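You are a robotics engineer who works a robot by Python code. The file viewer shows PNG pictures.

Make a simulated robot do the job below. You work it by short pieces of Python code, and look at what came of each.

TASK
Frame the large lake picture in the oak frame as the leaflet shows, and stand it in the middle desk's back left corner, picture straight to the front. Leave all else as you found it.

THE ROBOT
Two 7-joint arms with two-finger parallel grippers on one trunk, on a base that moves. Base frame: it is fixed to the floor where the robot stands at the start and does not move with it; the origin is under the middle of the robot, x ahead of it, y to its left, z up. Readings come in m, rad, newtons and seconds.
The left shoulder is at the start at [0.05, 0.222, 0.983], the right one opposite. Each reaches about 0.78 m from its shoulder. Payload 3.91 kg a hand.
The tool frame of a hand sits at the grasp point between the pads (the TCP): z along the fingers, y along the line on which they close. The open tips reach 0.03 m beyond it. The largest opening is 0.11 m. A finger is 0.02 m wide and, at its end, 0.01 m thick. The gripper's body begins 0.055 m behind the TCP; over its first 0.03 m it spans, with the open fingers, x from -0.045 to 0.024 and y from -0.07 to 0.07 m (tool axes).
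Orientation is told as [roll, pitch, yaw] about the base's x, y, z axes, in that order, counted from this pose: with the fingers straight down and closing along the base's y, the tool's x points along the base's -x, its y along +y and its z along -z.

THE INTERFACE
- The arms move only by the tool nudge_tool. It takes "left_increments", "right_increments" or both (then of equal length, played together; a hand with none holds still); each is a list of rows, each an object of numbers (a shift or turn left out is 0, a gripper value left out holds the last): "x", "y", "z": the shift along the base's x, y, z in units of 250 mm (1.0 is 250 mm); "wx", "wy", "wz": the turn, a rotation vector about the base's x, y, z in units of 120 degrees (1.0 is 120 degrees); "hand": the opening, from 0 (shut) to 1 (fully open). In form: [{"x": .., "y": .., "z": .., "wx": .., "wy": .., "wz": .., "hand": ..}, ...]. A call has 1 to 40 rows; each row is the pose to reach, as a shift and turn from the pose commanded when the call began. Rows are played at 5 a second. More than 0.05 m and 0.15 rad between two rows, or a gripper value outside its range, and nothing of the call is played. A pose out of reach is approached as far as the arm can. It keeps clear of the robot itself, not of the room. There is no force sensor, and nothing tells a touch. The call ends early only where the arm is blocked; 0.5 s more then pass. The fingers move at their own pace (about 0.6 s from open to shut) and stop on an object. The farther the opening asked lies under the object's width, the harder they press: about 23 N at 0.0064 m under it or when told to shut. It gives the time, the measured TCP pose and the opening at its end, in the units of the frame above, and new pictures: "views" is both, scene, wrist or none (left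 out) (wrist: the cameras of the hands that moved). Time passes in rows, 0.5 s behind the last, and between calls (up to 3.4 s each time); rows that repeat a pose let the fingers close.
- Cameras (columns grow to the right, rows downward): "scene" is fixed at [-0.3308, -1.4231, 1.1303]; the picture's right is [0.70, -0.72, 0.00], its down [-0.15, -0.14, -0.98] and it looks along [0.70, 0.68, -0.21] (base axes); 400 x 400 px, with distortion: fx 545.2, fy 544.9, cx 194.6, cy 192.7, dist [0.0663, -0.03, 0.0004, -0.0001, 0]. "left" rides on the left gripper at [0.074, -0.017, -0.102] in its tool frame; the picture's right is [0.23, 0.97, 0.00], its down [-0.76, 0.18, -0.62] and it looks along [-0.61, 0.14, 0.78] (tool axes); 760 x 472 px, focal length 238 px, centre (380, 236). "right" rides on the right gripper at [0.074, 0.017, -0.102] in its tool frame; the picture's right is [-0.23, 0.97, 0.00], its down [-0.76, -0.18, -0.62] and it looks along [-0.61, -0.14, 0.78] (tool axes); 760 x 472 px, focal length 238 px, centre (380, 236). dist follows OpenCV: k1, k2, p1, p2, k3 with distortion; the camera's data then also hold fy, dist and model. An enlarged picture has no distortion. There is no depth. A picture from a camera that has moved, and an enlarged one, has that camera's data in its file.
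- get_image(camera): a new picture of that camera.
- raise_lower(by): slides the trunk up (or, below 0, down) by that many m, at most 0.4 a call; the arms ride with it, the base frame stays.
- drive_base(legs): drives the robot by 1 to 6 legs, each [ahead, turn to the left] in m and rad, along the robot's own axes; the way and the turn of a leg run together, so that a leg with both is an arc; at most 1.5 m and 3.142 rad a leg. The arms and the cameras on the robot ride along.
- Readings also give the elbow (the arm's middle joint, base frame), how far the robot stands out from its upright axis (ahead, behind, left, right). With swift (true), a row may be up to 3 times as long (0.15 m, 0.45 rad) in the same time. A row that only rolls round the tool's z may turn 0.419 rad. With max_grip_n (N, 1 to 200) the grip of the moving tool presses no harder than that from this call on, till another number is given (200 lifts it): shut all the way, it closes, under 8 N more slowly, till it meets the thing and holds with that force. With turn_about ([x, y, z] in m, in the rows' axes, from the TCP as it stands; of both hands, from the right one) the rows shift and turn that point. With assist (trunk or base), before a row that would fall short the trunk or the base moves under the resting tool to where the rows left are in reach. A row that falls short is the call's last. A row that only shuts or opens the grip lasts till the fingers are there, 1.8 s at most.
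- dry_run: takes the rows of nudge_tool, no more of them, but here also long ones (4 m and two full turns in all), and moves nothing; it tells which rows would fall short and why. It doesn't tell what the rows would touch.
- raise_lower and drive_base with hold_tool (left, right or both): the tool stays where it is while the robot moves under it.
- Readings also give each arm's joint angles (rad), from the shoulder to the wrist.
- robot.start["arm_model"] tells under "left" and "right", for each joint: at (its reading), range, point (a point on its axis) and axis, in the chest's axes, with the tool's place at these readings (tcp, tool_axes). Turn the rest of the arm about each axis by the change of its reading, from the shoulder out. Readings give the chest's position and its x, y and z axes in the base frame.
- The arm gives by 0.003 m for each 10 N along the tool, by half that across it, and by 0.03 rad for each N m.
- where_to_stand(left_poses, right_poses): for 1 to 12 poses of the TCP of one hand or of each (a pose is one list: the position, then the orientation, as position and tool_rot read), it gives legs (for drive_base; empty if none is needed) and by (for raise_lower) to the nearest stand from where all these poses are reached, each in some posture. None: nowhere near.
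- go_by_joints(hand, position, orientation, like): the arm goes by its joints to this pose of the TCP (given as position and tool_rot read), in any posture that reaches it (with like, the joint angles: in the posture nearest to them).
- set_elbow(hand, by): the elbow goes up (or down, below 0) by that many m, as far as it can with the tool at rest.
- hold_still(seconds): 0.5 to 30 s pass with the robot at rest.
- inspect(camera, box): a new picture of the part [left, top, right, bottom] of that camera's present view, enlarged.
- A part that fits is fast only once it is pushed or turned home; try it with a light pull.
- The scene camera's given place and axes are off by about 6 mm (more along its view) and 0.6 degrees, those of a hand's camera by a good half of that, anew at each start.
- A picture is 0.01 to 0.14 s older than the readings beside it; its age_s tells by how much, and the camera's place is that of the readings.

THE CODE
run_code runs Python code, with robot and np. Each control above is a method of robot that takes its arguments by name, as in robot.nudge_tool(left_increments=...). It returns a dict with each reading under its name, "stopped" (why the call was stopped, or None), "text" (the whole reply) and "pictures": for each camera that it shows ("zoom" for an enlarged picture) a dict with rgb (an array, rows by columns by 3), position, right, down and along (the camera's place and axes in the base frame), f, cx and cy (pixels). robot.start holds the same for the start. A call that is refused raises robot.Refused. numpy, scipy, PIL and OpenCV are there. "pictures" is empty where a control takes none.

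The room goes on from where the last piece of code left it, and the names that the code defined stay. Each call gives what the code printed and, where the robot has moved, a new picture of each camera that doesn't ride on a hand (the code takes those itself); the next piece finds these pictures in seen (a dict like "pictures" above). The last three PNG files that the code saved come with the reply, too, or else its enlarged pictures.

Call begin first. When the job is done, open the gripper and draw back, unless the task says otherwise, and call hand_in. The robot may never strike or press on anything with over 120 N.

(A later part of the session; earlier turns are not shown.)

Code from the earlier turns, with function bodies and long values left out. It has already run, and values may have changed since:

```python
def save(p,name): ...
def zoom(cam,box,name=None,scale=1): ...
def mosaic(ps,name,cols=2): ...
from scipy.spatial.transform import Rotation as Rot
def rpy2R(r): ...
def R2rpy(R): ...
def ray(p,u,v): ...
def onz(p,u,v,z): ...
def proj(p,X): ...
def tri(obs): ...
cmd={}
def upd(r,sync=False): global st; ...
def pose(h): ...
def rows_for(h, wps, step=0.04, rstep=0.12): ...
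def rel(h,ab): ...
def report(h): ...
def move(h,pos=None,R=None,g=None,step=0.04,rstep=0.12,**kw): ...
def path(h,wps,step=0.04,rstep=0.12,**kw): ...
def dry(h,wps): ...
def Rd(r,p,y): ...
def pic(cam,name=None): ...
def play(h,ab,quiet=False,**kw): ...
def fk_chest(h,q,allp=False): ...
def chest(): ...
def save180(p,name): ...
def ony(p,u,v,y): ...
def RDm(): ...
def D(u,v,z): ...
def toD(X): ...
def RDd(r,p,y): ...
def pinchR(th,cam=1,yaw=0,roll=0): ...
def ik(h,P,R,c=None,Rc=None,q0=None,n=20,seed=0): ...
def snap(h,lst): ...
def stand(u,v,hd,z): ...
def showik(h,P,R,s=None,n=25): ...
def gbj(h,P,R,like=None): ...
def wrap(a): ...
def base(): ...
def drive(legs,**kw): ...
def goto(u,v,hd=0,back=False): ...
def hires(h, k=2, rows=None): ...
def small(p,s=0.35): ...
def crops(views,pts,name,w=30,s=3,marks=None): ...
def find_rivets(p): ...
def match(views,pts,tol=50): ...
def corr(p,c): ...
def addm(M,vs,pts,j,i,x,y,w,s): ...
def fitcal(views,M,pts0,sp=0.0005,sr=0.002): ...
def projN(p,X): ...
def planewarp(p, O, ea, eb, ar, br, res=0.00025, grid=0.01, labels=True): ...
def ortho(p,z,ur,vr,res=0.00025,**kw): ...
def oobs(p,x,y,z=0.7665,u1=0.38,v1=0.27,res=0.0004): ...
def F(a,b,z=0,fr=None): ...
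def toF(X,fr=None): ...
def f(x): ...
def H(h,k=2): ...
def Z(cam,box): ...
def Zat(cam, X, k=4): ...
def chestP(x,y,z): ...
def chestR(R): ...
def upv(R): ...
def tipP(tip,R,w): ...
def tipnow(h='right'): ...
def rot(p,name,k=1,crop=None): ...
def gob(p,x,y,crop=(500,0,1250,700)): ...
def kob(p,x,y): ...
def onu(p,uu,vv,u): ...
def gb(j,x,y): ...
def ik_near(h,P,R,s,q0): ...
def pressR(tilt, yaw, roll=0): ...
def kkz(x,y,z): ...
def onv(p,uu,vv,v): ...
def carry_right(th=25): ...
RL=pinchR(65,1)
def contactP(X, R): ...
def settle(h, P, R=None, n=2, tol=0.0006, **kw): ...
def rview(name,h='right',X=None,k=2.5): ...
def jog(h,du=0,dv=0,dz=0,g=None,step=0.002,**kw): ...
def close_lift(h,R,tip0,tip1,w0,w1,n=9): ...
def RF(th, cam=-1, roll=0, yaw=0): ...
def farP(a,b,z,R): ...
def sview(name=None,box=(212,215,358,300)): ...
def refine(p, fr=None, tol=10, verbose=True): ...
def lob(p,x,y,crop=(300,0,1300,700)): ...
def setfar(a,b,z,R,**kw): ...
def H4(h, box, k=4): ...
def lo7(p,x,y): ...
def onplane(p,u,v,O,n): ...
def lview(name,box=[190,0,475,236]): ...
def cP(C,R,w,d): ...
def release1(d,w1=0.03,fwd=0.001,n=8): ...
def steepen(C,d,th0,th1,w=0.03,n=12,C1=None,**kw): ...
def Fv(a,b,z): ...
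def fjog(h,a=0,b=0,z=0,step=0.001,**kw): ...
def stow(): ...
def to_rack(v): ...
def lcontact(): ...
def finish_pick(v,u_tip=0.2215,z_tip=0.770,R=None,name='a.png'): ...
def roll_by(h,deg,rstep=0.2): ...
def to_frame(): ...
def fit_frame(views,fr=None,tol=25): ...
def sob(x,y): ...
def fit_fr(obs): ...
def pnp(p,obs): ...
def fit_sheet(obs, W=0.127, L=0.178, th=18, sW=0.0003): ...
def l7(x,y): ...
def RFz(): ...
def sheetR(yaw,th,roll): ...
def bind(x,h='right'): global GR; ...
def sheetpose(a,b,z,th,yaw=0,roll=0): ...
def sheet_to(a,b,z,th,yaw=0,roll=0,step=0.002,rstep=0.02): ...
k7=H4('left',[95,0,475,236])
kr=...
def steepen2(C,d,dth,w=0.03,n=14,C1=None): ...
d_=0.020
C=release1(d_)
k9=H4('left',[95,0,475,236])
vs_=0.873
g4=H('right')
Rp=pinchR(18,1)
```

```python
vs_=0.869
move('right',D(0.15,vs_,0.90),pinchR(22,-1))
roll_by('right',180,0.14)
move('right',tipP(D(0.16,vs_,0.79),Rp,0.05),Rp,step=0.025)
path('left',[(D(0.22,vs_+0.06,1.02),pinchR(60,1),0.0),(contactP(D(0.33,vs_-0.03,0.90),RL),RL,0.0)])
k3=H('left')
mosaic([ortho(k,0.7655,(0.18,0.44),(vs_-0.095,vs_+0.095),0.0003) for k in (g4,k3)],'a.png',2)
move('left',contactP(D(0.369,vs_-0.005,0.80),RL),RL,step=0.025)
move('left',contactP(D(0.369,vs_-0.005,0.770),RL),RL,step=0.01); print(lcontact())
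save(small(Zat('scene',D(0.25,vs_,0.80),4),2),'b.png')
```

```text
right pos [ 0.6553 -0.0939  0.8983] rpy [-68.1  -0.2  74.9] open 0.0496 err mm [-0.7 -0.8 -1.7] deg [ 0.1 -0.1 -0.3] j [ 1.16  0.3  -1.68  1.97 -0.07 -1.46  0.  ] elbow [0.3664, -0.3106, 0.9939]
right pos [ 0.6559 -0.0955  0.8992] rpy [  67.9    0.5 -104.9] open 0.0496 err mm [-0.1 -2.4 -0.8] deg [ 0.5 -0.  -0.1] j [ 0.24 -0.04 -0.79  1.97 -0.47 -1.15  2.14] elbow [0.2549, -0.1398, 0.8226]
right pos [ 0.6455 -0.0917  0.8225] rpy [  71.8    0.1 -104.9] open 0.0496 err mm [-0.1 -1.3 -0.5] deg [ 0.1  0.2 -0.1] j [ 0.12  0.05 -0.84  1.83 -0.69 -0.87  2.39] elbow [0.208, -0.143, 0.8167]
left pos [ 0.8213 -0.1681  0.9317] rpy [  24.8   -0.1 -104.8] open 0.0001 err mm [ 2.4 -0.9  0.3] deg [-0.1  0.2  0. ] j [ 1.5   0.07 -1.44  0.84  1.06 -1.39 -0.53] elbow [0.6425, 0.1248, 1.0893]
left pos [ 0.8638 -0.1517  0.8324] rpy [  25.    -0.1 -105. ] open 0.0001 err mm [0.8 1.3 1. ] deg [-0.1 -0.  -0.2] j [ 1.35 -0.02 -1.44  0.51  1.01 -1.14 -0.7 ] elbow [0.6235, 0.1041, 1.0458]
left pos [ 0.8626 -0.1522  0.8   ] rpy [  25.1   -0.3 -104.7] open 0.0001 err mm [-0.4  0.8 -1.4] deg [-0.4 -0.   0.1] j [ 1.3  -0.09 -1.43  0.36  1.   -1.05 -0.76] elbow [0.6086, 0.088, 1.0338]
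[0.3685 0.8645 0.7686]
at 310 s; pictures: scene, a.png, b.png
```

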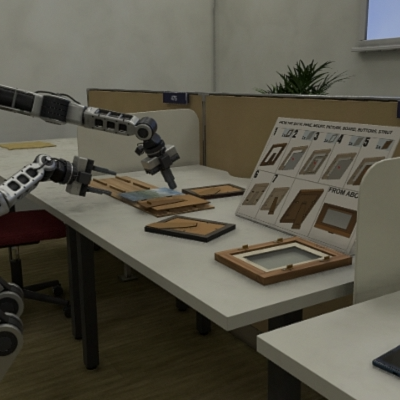

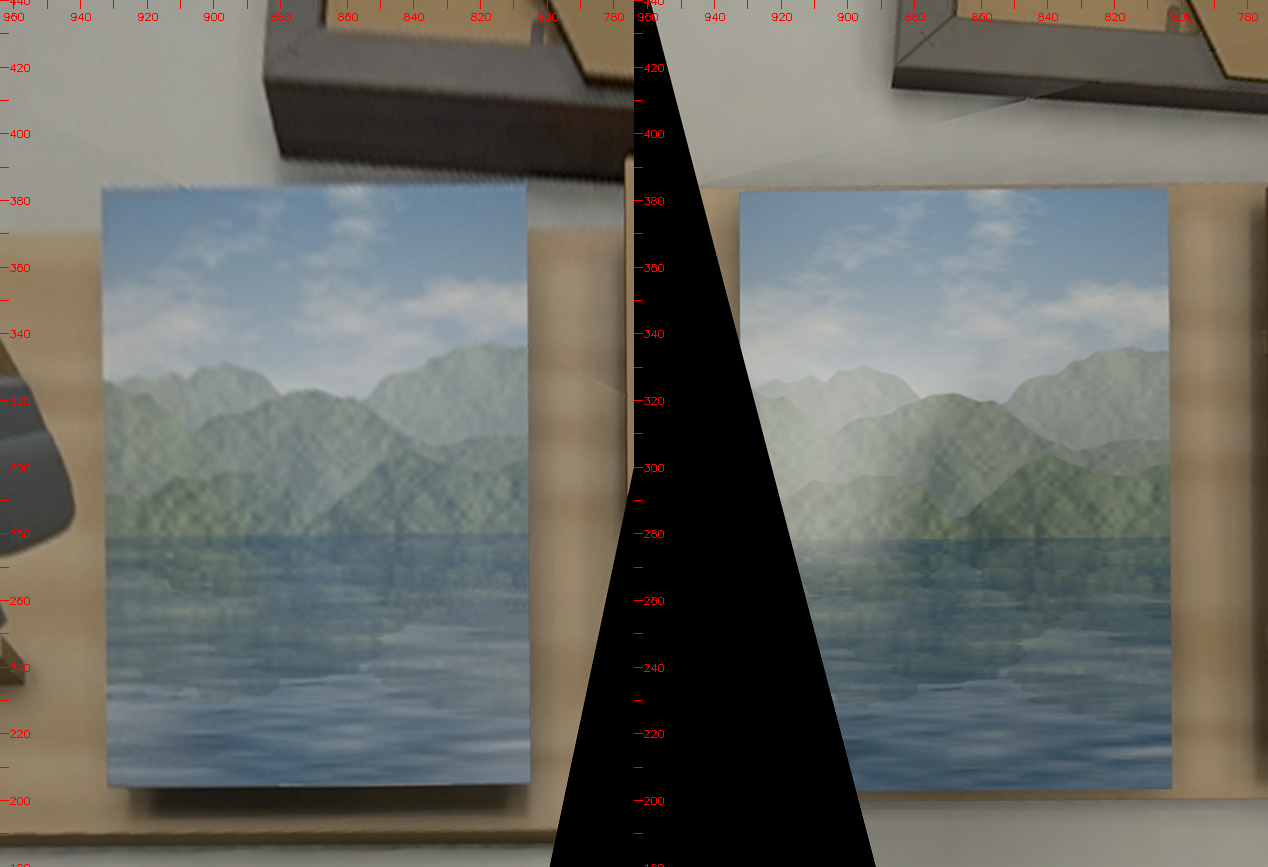

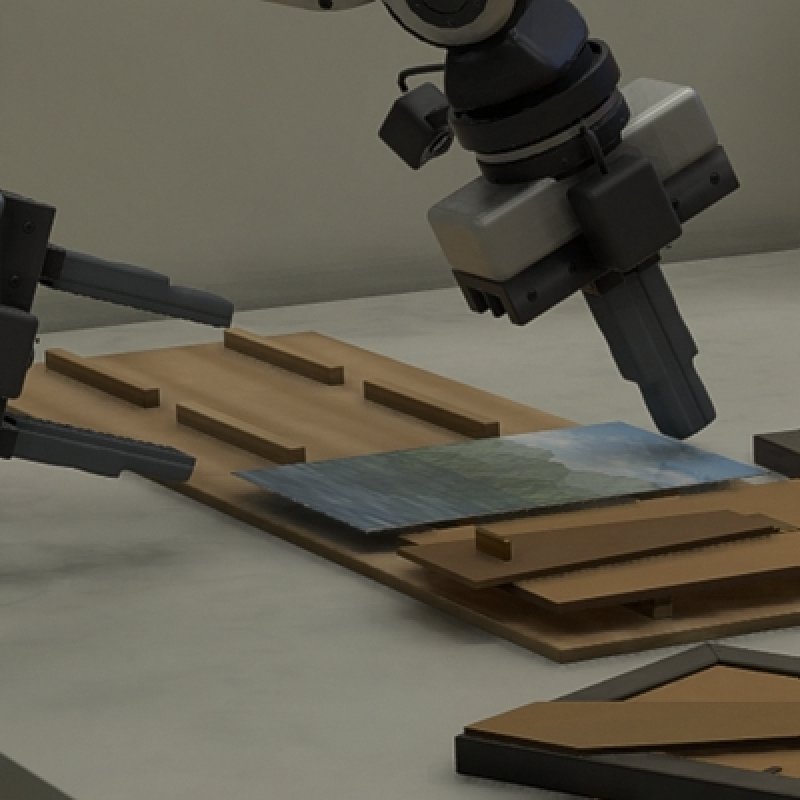

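```python
s0=small(Zat('scene',D(0.27,vs_,0.79),5),2)
jog('left',dz=-0.006,step=0.0015); print(lcontact())
s1=small(Zat('scene',D(0.27,vs_,0.79),5),2); mosaic([s0,s1],'a.png')
```

```text
left pos [ 0.8649 -0.1513  0.7968] rpy [  25.1   -0.2 -104.7] open 0.0001 err mm [1.9 1.7 1.4] deg [-0.2 -0.   0.1] j [ 1.3  -0.12 -1.42  0.28  1.01 -1.02 -0.79] elbow [0.598, 0.0843, 1.0344]
[0.3705 0.866  0.7654]
at 312 s; pictures: scene, a.png
```

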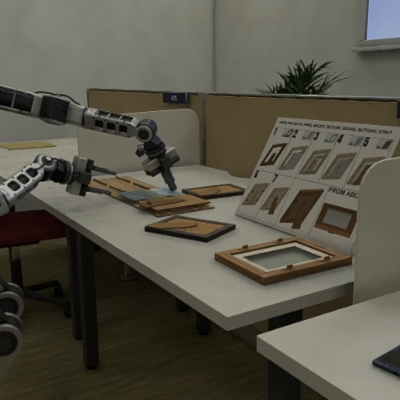

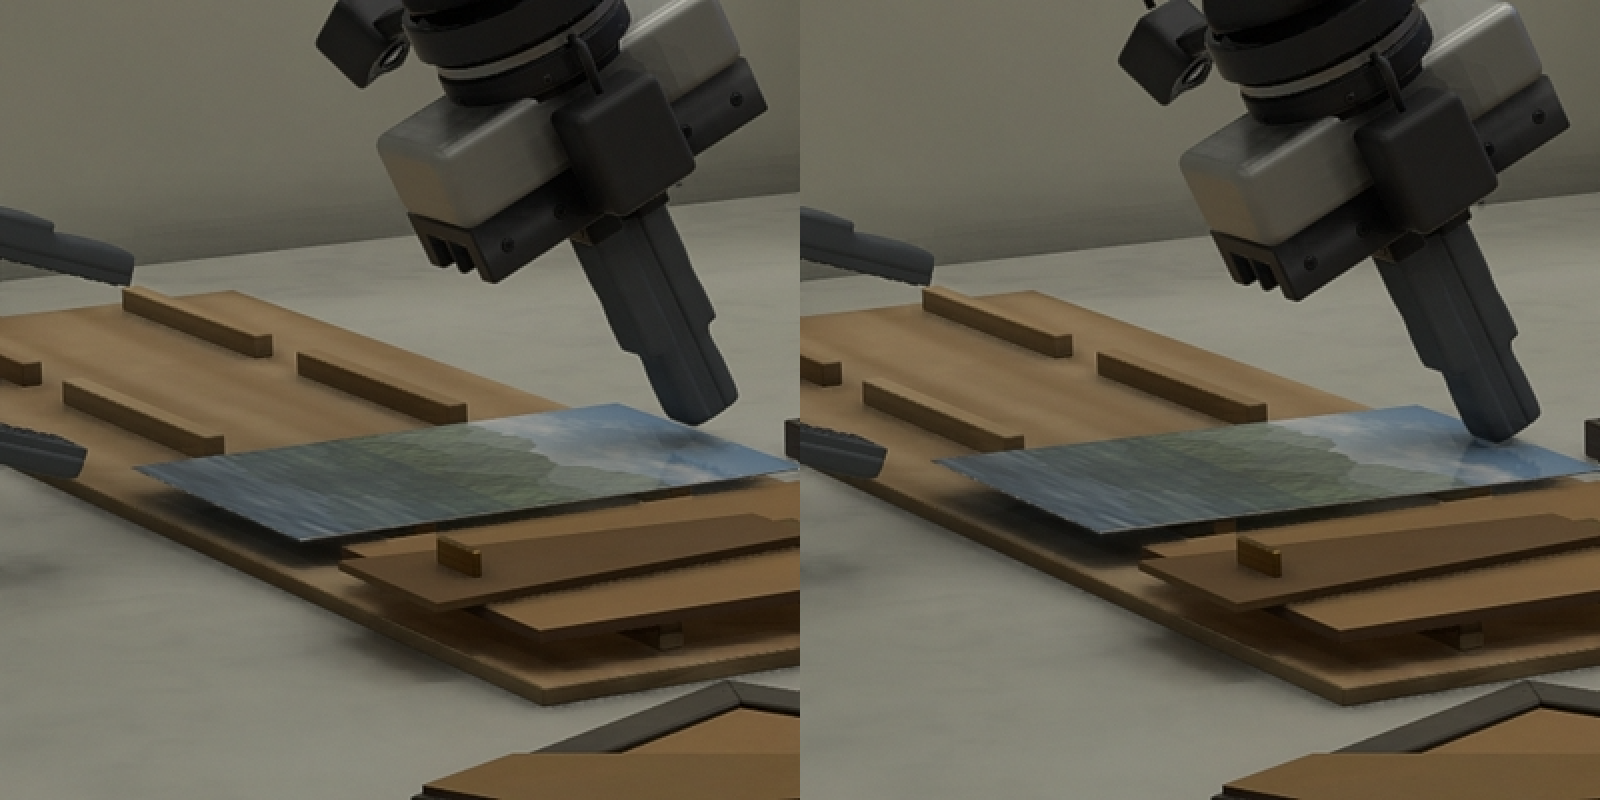

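```python
jog('left',dz=-0.0033,step=0.001); print(lcontact())
move('right',tipP(D(0.197,vs_,0.7705),Rp,0.05),Rp,step=0.01); print(toD(tipnow()))
s1=small(Zat('scene',D(0.27,vs_,0.79),5),2); mosaic([s0,s1],'a.png')
z=Zat('right',D(0.21,vs_+0.01,0.775),3); rot(z,'b.png',1)
```

```text
left pos [ 0.8633 -0.1526  0.7917] rpy [  25.     0.1 -104.9] open 0.0001 err mm [ 0.3  0.4 -0.4] deg [ 0.1 -0.1 -0.1] j [ 1.3  -0.17 -1.45  0.19  1.06 -0.99 -0.83] elbow [0.5948, 0.0684, 1.0354]
[0.3692 0.8645 0.7603]
right pos [ 0.6823 -0.1018  0.8026] rpy [  71.8   -0.1 -104.9] open 0.0496 err mm [ 1.  -2.  -0.9] deg [-0.   0.2 -0.1] j [ 0.2   0.   -0.81  1.65 -0.69 -0.78  2.45] elbow [0.2369, -0.1453, 0.8245]
[0.1984 0.8673 0.7697]
at 314 s; pictures: scene, a.png, b.png
```

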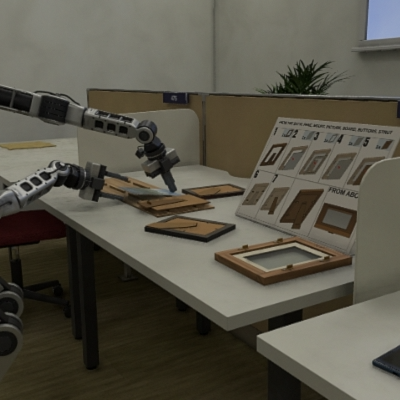

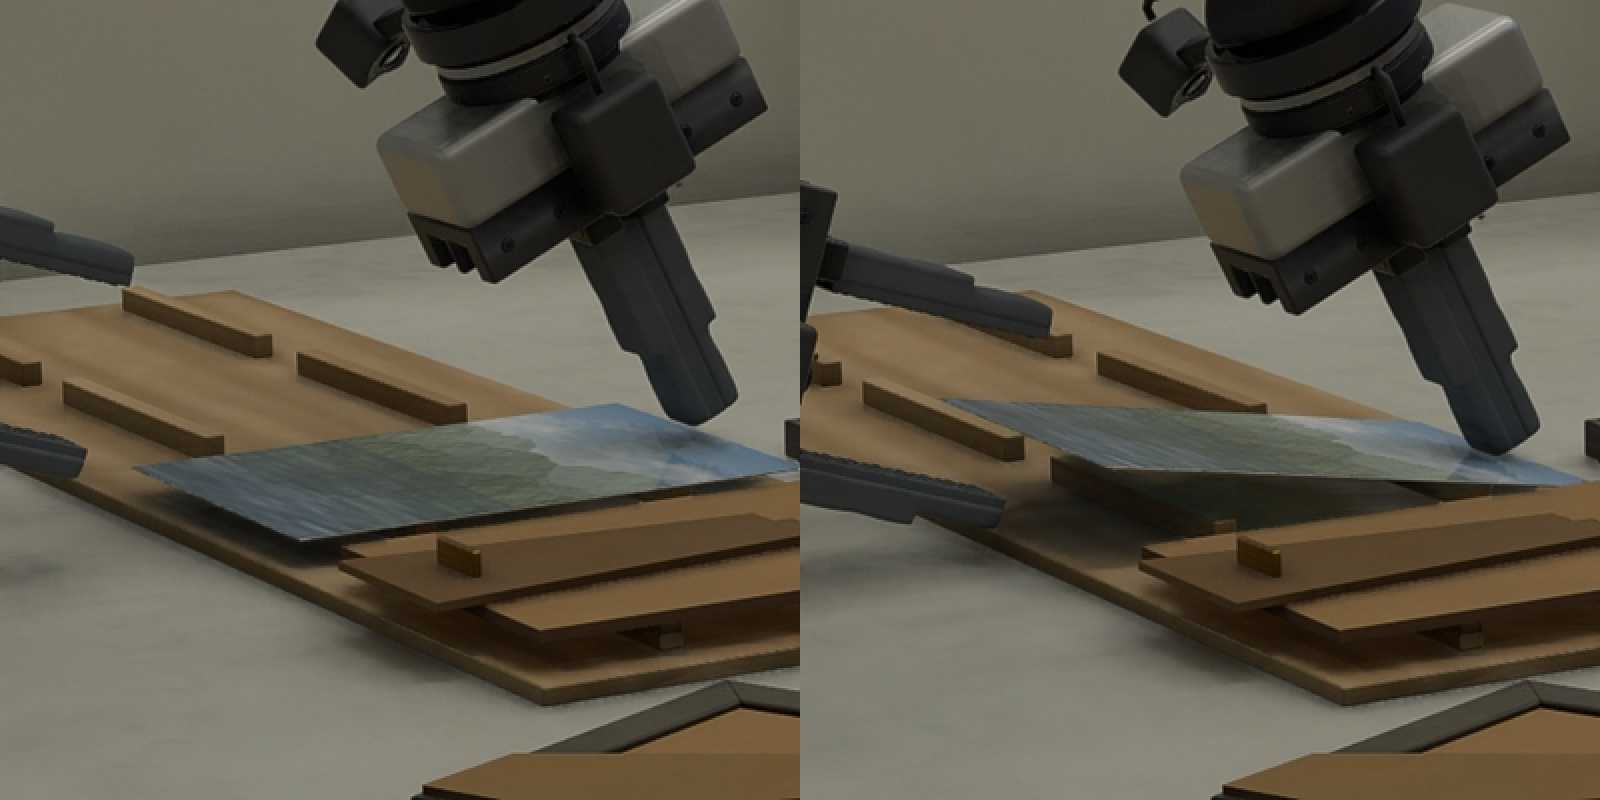

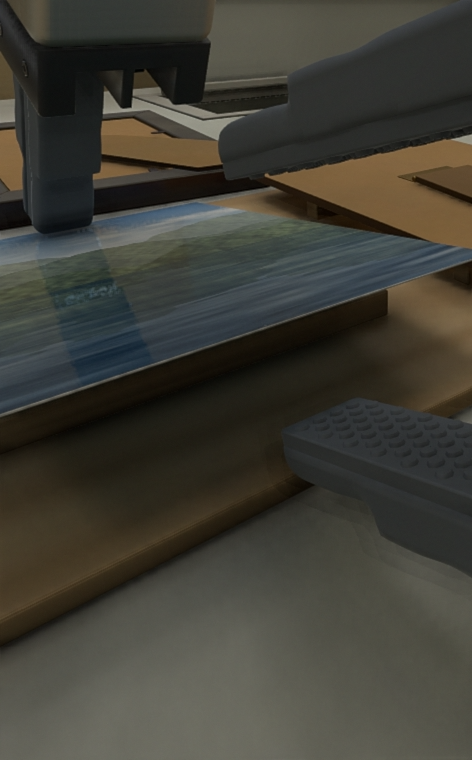

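```python
finish_pick(vs_+0.001,u_tip=0.2265,z_tip=0.772,R=Rp)
path('left',[(D(0.30,vs_+0.05,1.00),RL,0.0),(D(0.22,vs_+0.24,1.08),pinchR(60,1),0.0)])
jog('right',dz=0.04,step=0.01)
save(small(Zat('scene',D(0.27,vs_,0.82),5),2),'b.png')
```

```text
right pos [ 0.7112 -0.108   0.8054] rpy [  71.7    0.1 -104.9] open 0.0496 err mm [ 1.1 -1.6  0.4] deg [ 0.1  0.2 -0.1] j [ 0.28 -0.04 -0.8   1.54 -0.66 -0.76  2.45] elbow [0.2629, -0.1464, 0.8265]
[0.2279 0.8687 0.7724]
right pos [ 0.711  -0.1067  0.8178] rpy [  72.1    0.4 -104.9] open 0.0094 err mm [ 1.6 -0.5 -0.2] deg [ 0.4 -0.2 -0.1] j [ 0.29 -0.04 -0.79  1.58 -0.63 -0.79  2.41] elbow [0.2642, -0.1486, 0.826]
right pos [ 0.7111 -0.1067  0.818 ] rpy [  72.1    0.4 -104.9] open 0.0002 err mm [ 1.7 -0.5 -0. ] deg [ 0.4 -0.2 -0.1] j [ 0.29 -0.04 -0.79  1.58 -0.63 -0.79  2.41] elbow [0.2642, -0.1486, 0.826]
left pos [0.7855 0.1204 1.0793] rpy [  30.     0.1 -105. ] open 0.0001 err mm [ 0.5 -0.6 -0.7] deg [ 0.1  0.  -0.2] j [ 1.73  1.06 -1.28  1.94  1.33 -1.71 -0.51] elbow [0.6439, 0.4095, 1.1359]
right pos [ 0.7102 -0.1079  0.8576] rpy [  72.     0.4 -104.9] open 0.0002 err mm [ 0.8 -1.7 -0.4] deg [ 0.4 -0.1 -0.1] j [ 0.33 -0.04 -0.79  1.68 -0.54 -0.91  2.32] elbow [0.2774, -0.1513, 0.8307]
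at 326 s; pictures: scene, a.png, b.png
```

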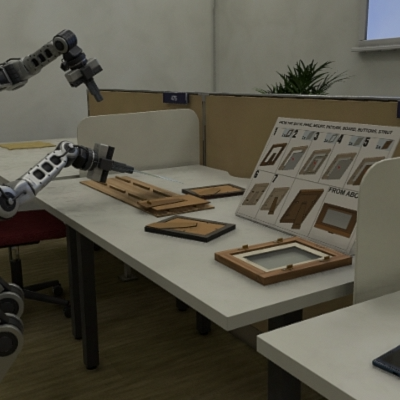

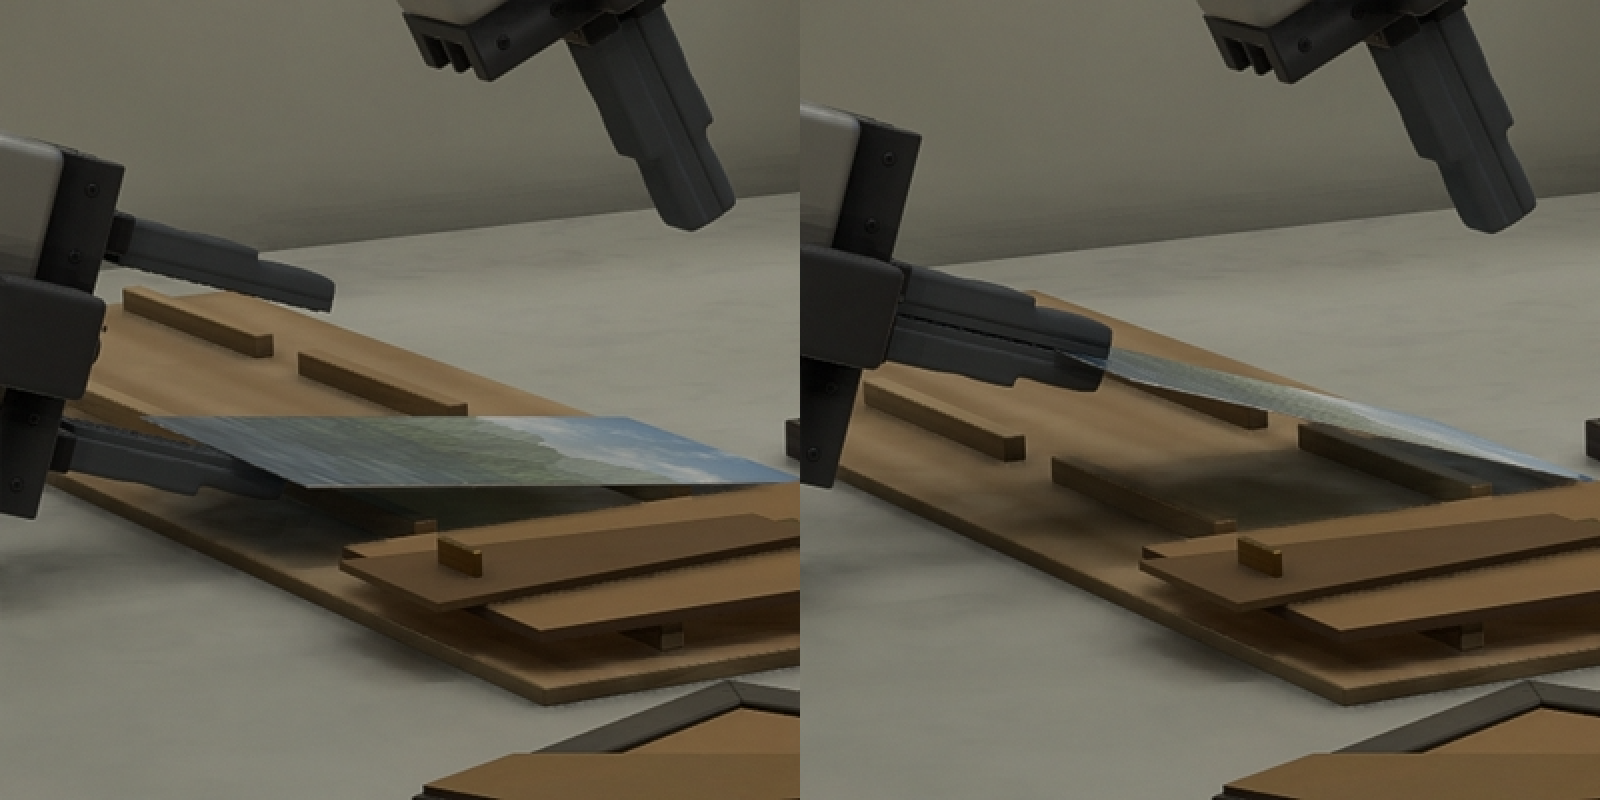

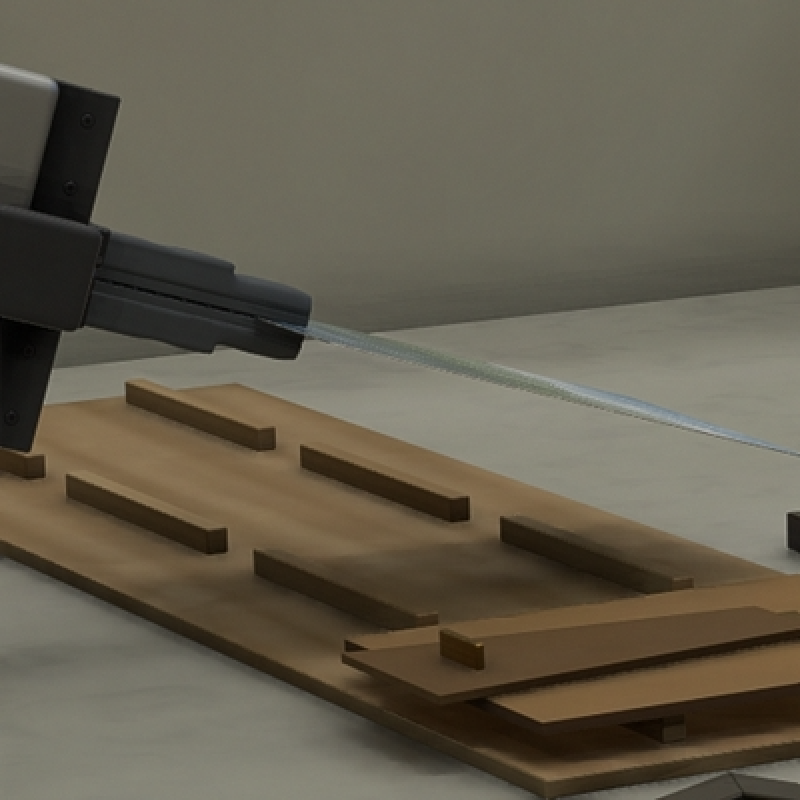

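```python
move('right',D(0.18,vs_-0.02,0.92),pinchR(12,1),step=0.02)
roll_by('right',-30,0.1)
a=small(Zat('scene',D(0.27,vs_-0.02,0.90),4.5),2)
roll_by('right',-90,0.1)
b=small(Zat('scene',D(0.27,vs_-0.02,0.90),4.5),2)
mosaic([a,b],'a.png')
roll_by('right',-60,0.1)
g=H('right'); rot(g,'b.png',-1,(400,0,1200,700))
```

```text
right pos [ 0.6808 -0.1213  0.9212] rpy [  77.8    0.  -104.6] open 0.0002 err mm [ 0.9 -1.2  1.2] deg [0.1 0.2 0.2] j [ 0.33  0.04 -0.79  1.92 -0.51 -0.99  2.25] elbow [0.2636, -0.1693, 0.8313]
right pos [ 0.6795 -0.1205  0.9184] rpy [ 76.1 -29.4 -98. ] open 0.0002 err mm [-0.4 -0.4 -1.6] deg [-0.1  0.1 -0.1] j [ 0.46  0.15 -0.94  1.92 -0.49 -1.08  1.93] elbow [0.2781, -0.2165, 0.8466]
right pos [ 0.6796 -0.1225  0.918 ] rpy [-66.9 -58.1  55.1] open 0.0002 err mm [-0.3 -2.4 -2. ] deg [ 0.2 -0.1 -0.2] j [ 0.91  0.34 -1.41  1.92 -0.35 -1.28  0.85] elbow [0.3252, -0.3049, 0.9343]
right pos [ 0.6803 -0.1207  0.9187] rpy [-78.   -0.1  75.2] open 0.0002 err mm [ 0.4 -0.6 -1.3] deg [ 0.  -0.1 -0. ] j [ 1.22  0.34 -1.72  1.92 -0.22 -1.36  0.09] elbow [0.3613, -0.3206, 1.0038]
at 335 s; pictures: scene, a.png, b.png
```

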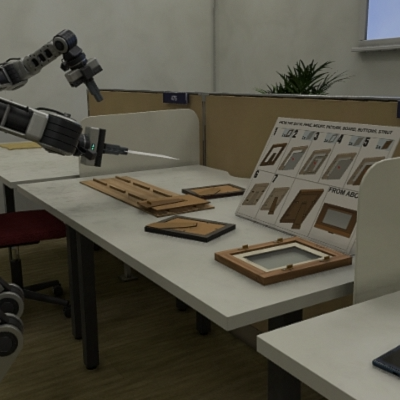

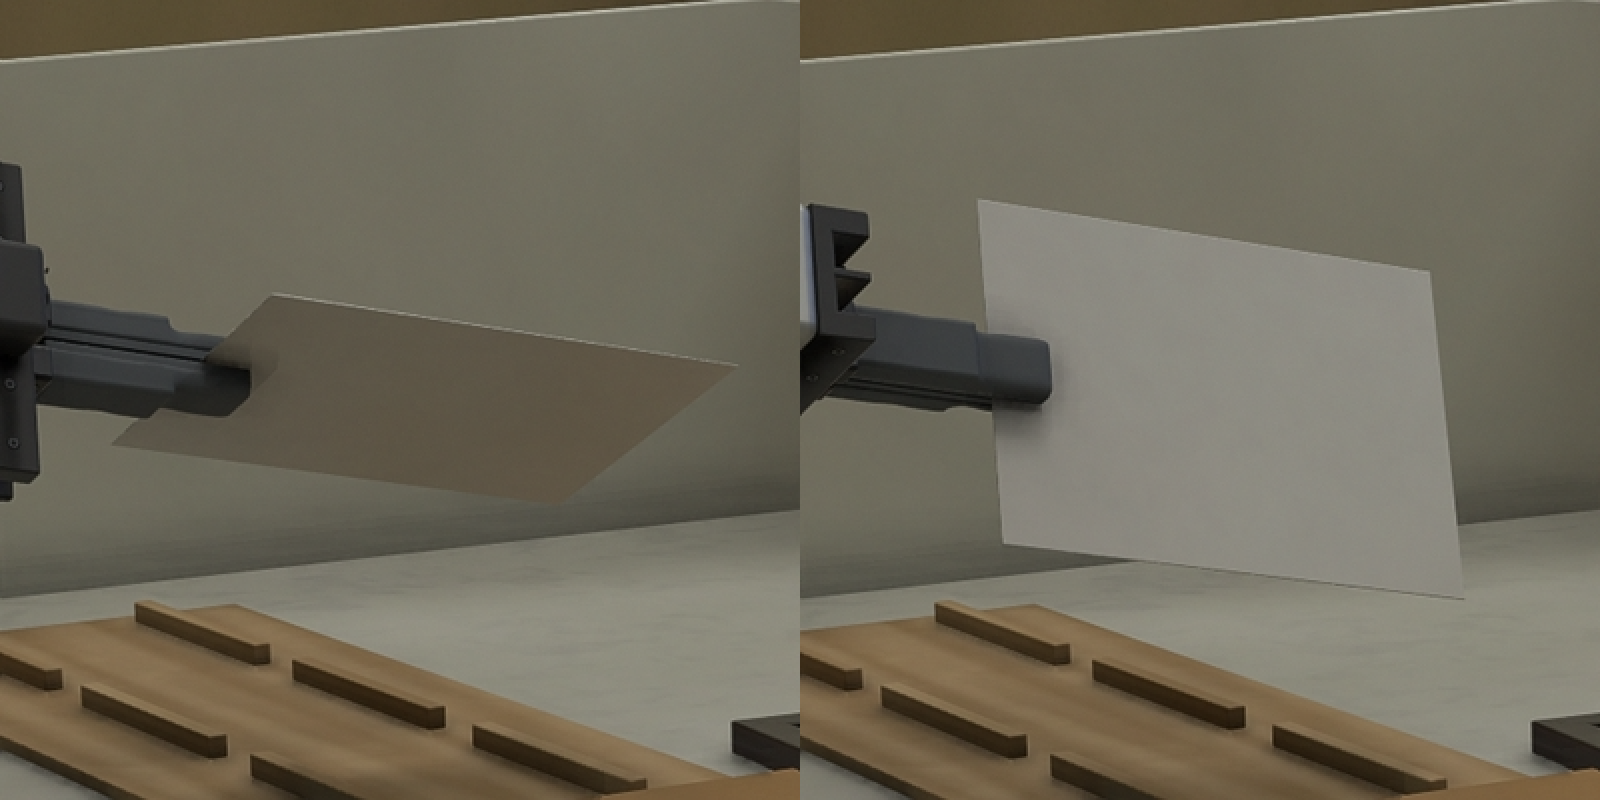

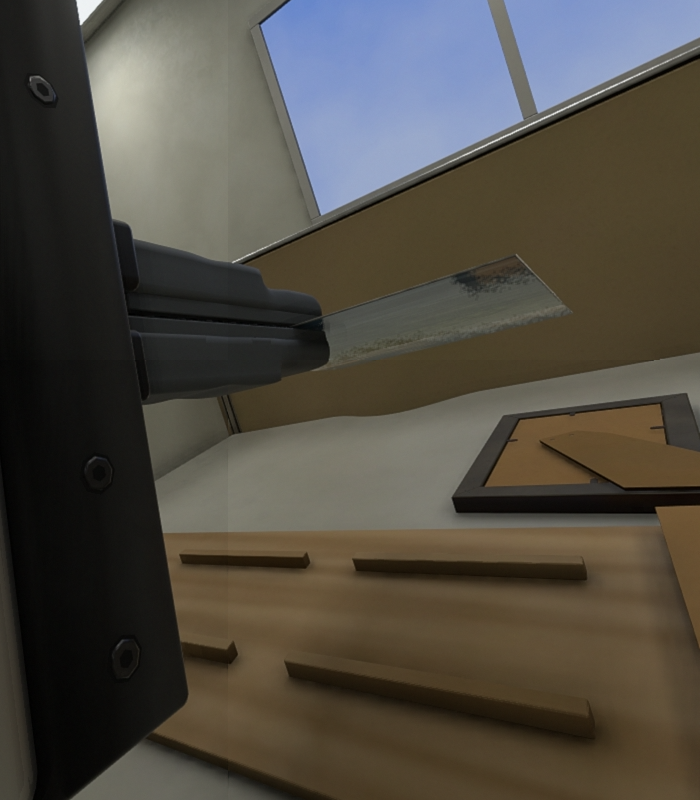

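```python
stow(); to_frame()
R=RF(18,yaw=0.0); Ls=0.189
path('right',[(D(0.10,0.16,1.02),RF(12),None),(farP(0.075,0,0.10,R),R,None),(farP(0.078,0,0.02,R),R,None)],step=0.03)
setfar(0.078,0,0.007,R,step=0.008)
path('left',[(D(0.18,0.30,1.03),pinchR(65,1),None),(D(0.235,0.162,0.93),pinchR(68,1),None)])
k7=H4('left',[95,0,475,236]); rot(k7,'a.png',1)
sa,sb=sview('b.png')
```

```text
left pos [0.7242 0.1211 1.1062] rpy [  35.1    0.2 -119.2] open 0.0001 err mm [ 0.6 -0.1  0.2] deg [ 0.2 -0.2 -0.2] j [ 1.76  1.16 -1.18  2.18  1.44 -1.67 -0.6 ] elbow [0.6253, 0.434, 1.1412]
right pos [ 0.5275 -0.3168  1.0565] rpy [-80.   -0.1  61.1] open 0.0002 err mm [1.4 1.2 0.5] deg [ 0.1 -0.1  0.1] j [ 1.48  1.19 -1.56  2.49  0.1  -1.3  -0.03] elbow [0.1501, -0.4172, 1.0973]
base u,v,hd -0.329 0.324 -10.5 odo [0.0548, -0.4963, -0.437] chest [0.0536, -0.4978, 1.1356] t 349.6
right pos [ 0.4721 -0.7699  0.8427] rpy [-72.1   0.1  74.4] open 0.0002 err mm [-0.8  0.9 -2.2] deg [-0.1 -0.1  0.3] j [ 1.14  0.59 -1.81  1.98 -0.28 -1.28  0.19] elbow [0.1545, -0.9579, 0.9858]
right pos [ 0.4721 -0.7713  0.8301] rpy [-72.1   0.2  74.4] open 0.0002 err mm [-0.8 -0.5 -1.8] deg [-0.2 -0.   0.3] j [ 1.12  0.58 -1.82  1.95 -0.31 -1.26  0.21] elbow [0.1506, -0.9526, 0.9832]
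far(meas) [ 0.0775 -0.      0.0054]
left pos [ 0.5597 -0.7985  0.9305] rpy [  21.9    0.1 -104.7] open 0.0001 err mm [ 2.1 -0.1  0.5] deg [0.1 0.  0.1] j [ 1.55 -0.14 -1.49  0.85  1.15 -1.47 -0.39] elbow [0.43, -0.4977, 1.0929]
at 357 s; pictures: scene, a.png, b.png
```

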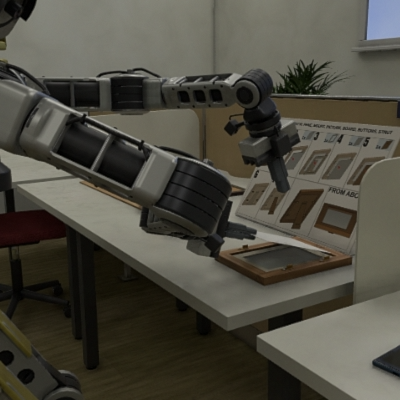

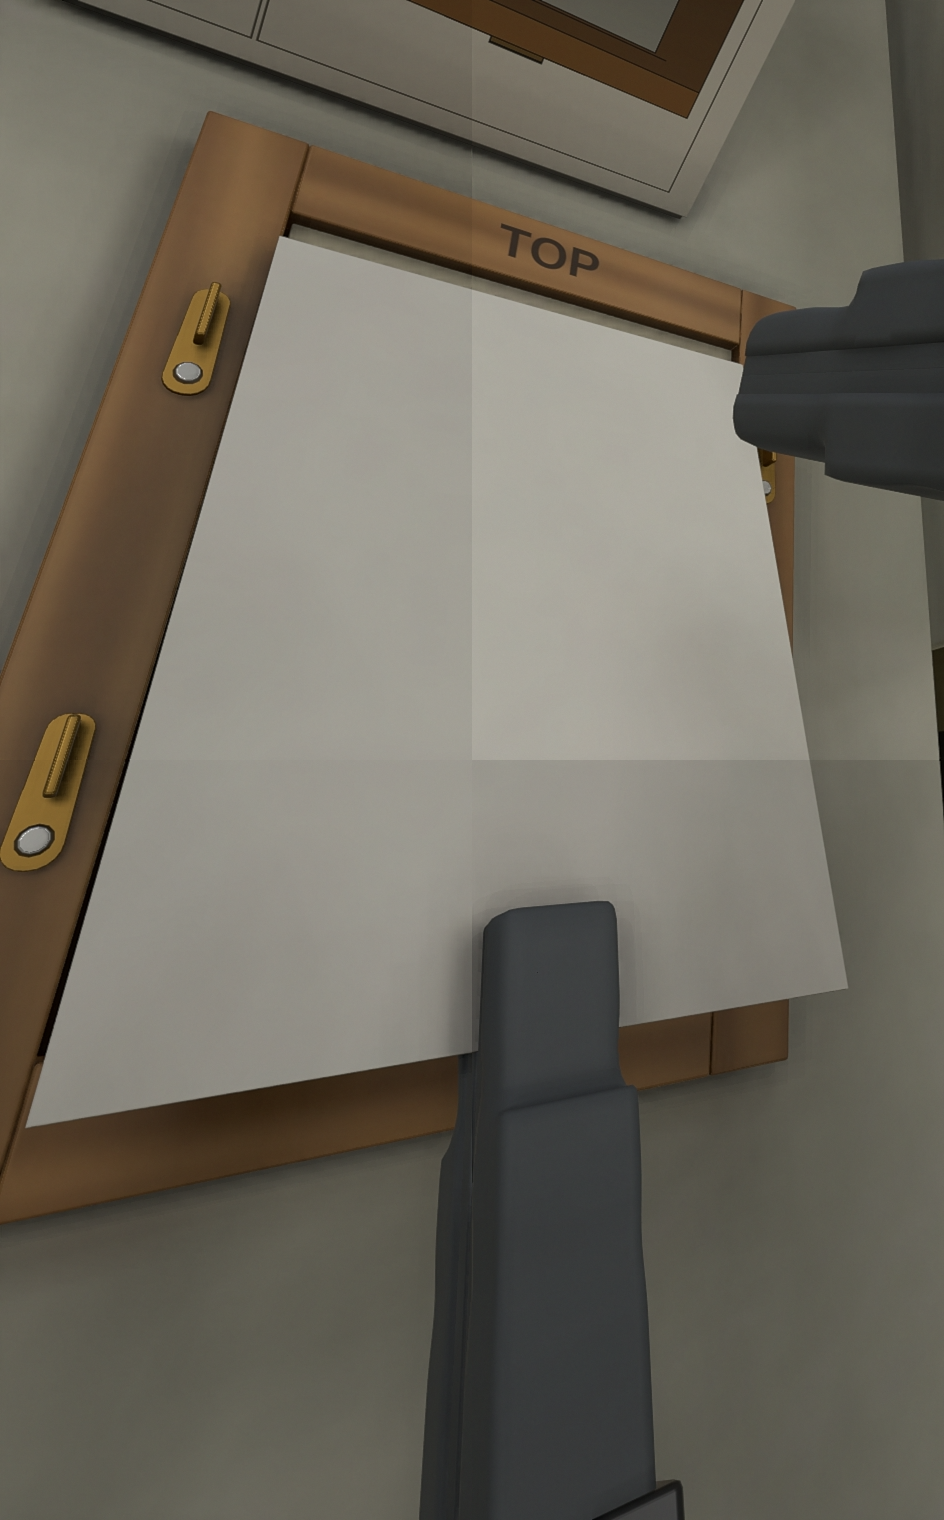

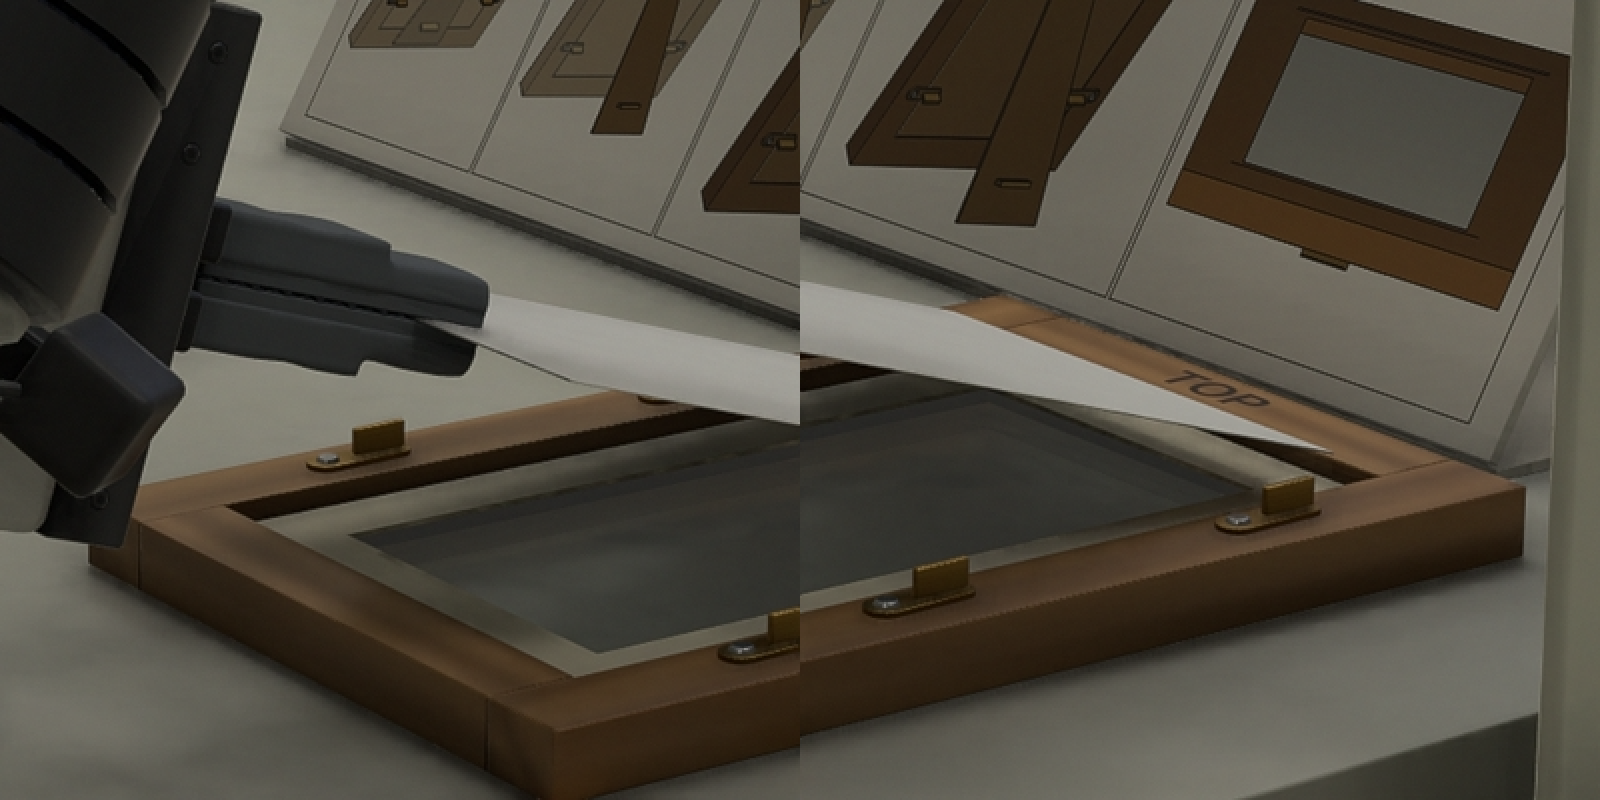

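```python
FR=fit_fr([('vNL',sob(329,459)),('vNR',sob(741,648)),('vFR',sob(1239,519)),('oFR',sob(1524,488)),('oNR',sob(557,729)),('rNL',sob(230,505))])
kr=pnp(k7,[('rFL',l7(292,212)),('rFR',l7(739,343)),('oFL',l7(209,111)),('oNR',l7(787,1058)),('vFL',l7(188,371)),('vNL',l7(33,840)),('rNL',l7(38,1058)),('jFL',l7(309,145)),('jFR',l7(742,290)),('jNR',l7(710,1075))])
x=fit_sheet([(0,1,(kr,*l7(280,236)),1),(0,-1,(kr,*l7(744,366)),3),(1,-1,(kr,*l7(848,988)),1),(1,1,(kr,*l7(26,1127)),1),(1,-1,sob(572,380),1),(0,-1,sob(1331,452),1.5),(0,1,sob(953,311),2)],th=18)
bind(x)
sheet_to(0.080,0,0.004,17)
sheet_to(0.081,0,-0.001,16)
k7=H4('left',[95,0,475,236]); rot(k7,'a.png',1,(300,0,1520,944)); sa,sb=sview('b.png')
```

```text
frame centre [0.2481 0.1651 0.7665] yaw -1.12 res 2.56
pnp [-1.9  1.   3.   4.5 -1.7  2.9] res 3.1 cam [-0.0662  0.0702  0.255 ]
far centre [0.0781 0.0015 0.0072] yaw/tilt/roll [ 0.11 18.04 -0.04] size [0.1271 0.1779] res 1.1
 FL [0.078  0.0651 0.0072] FR [ 0.0783 -0.062   0.0073] NL [-0.0912  0.0648  0.0623] NR [-0.0909 -0.0623  0.0623]
tcp in sheet [-0.1894 -0.0012 -0.0005]
right pos [ 0.4729 -0.7726  0.8259] rpy [-73.1   0.2  74. ] open 0.0002 err mm [-0.5 -0.4  0.5] deg [-0.3  0.1 -0.1] j [ 1.1   0.57 -1.82  1.92 -0.35 -1.27  0.23] elbow [0.1518, -0.9488, 0.977]
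right pos [ 0.4732 -0.7713  0.8185] rpy [-73.8  -0.1  73.9] open 0.0002 err mm [-0.3  0.9  1.3] deg [ 0.1  0.2 -0.2] j [ 1.08  0.56 -1.83  1.9  -0.38 -1.26  0.25] elbow [0.15, -0.947, 0.9712]
at 360 s; pictures: scene, a.png, b.png
```

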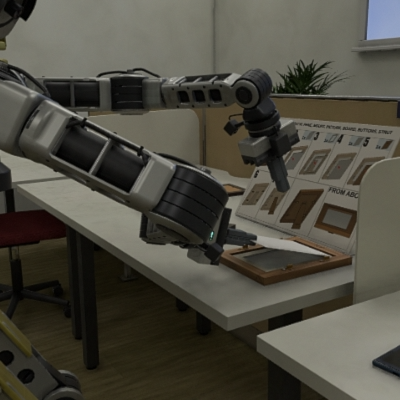

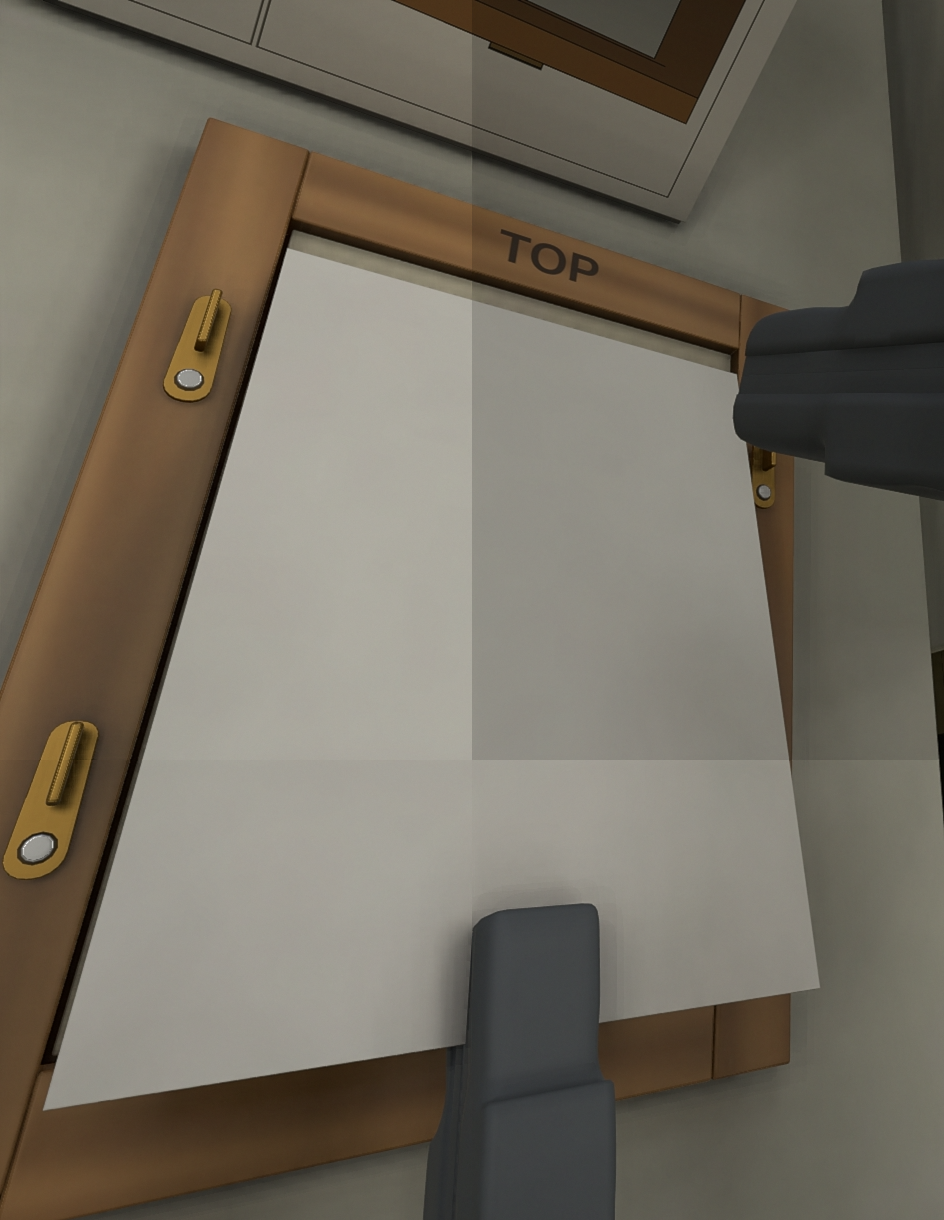

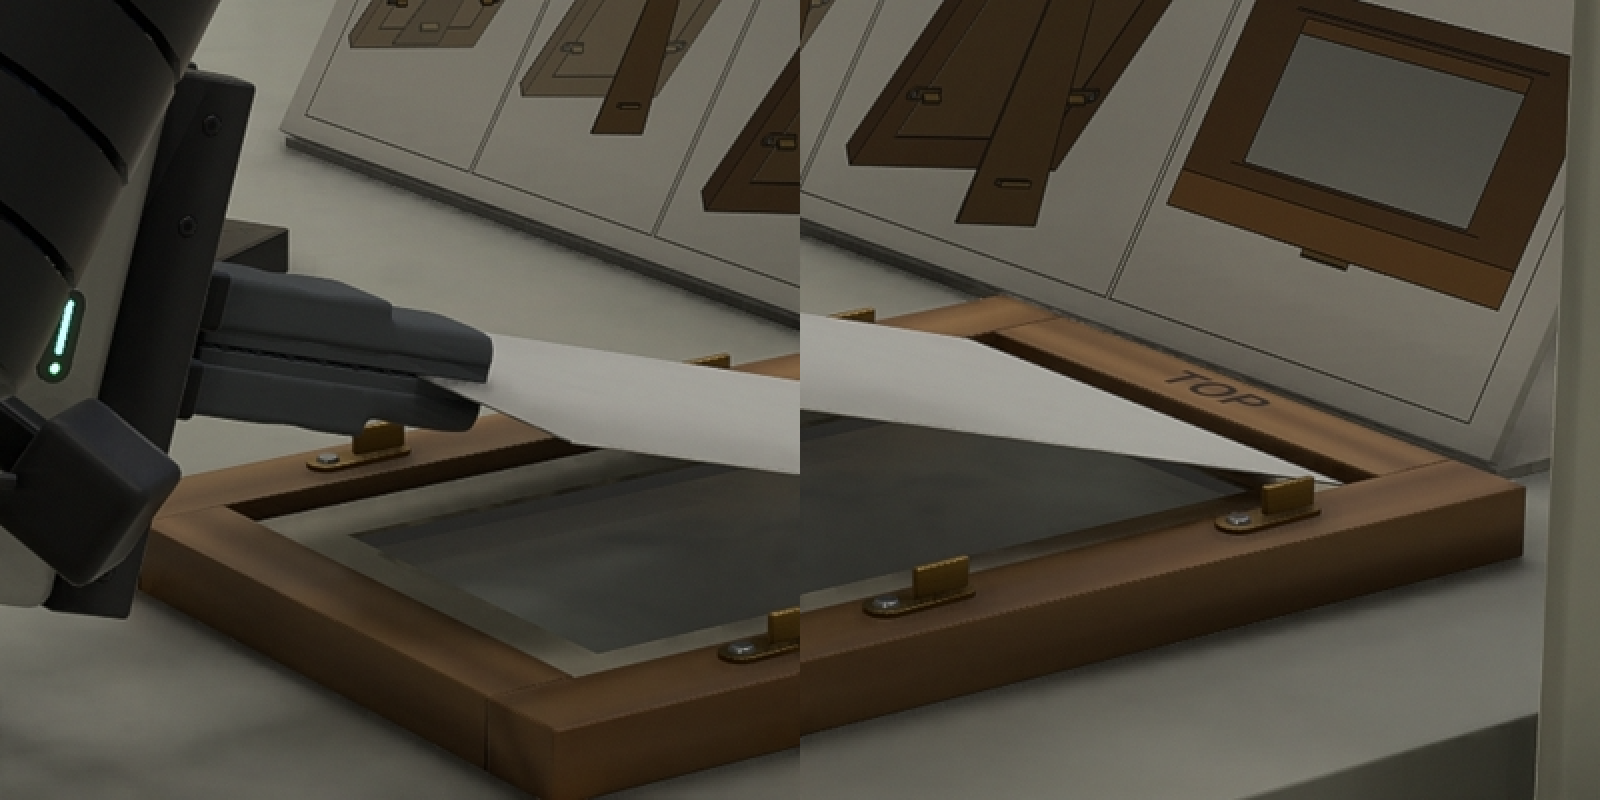

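```python
kr=pnp(k7,[('rFL',l7(293,218)),('rFR',l7(738,348)),('oFL',l7(209,117)),('oNR',l7(789,1062)),('vFL',l7(189,378)),('vNL',l7(37,847)),('rNL',l7(40,1066)),('jFL',l7(309,151)),('jFR',l7(742,295)),('jNR',l7(713,1079)),('vFR',l7(764,492))])
x=fit_sheet([(0,1,(kr,*l7(288,248)),1),(0,-1,(kr,*l7(737,374)),1),(1,-1,(kr,*l7(820,988)),1),(1,1,(kr,*l7(43,1110)),1),(1,-1,sob(573,442),1),(0,-1,sob(1343,485),1.5),(0,1,sob(973,340),2)],th=16)
bind(x)
sheet_to(0.082,0,-0.001,16,step=0.001)
sheet_to(0.084,0,-0.003,15,step=0.001)
sheet_to(0.0893,0,-0.0035,15,step=0.0015)
k7=H4('left',[95,0,475,236]); rot(k7,'a.png',1,(300,0,1520,944)); sa,sb=sview('b.png')
```

```text
pnp [-0.8 -0.2  1.3  3.8 -0.9  3.3] res 3.0 cam [-0.0663  0.0717  0.255 ]
far centre [ 0.0806 -0.0004  0.0002] yaw/tilt/roll [-0.3  16.09  0.02] size [0.1271 0.1781] res 1.1
 FL [0.0809 0.0631 0.0002] FR [ 0.0802 -0.064   0.0002] NL [-0.0902  0.064   0.0496] NR [-0.0908 -0.0631  0.0495]
tcp in sheet [-0.1886 -0.0018 -0.0018]
right pos [ 0.4744 -0.7727  0.8162] rpy [-74.2   0.3  74.3] open 0.0002 err mm [-0.2  0.3  0.5] deg [-0.4  0.  -0. ] j [ 1.08  0.56 -1.83  1.89 -0.4  -1.25  0.26] elbow [0.1501, -0.9486, 0.9726]
right pos [ 0.4762 -0.7728  0.811 ] rpy [-75.    0.1  74.3] open 0.0002 err mm [0.5 0.6 0.4] deg [-0.1  0.2 -0.1] j [ 1.06  0.56 -1.83  1.87 -0.43 -1.24  0.28] elbow [0.1477, -0.9467, 0.9649]
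right pos [ 0.4812 -0.7748  0.8111] rpy [-75.1   0.1  74.3] open 0.0002 err mm [0.4 0.  1. ] deg [-0.1  0.1 -0.1] j [ 1.07  0.56 -1.83  1.85 -0.43 -1.23  0.28] elbow [0.1525, -0.9468, 0.969]
at 363 s; pictures: scene, a.png, b.png
```

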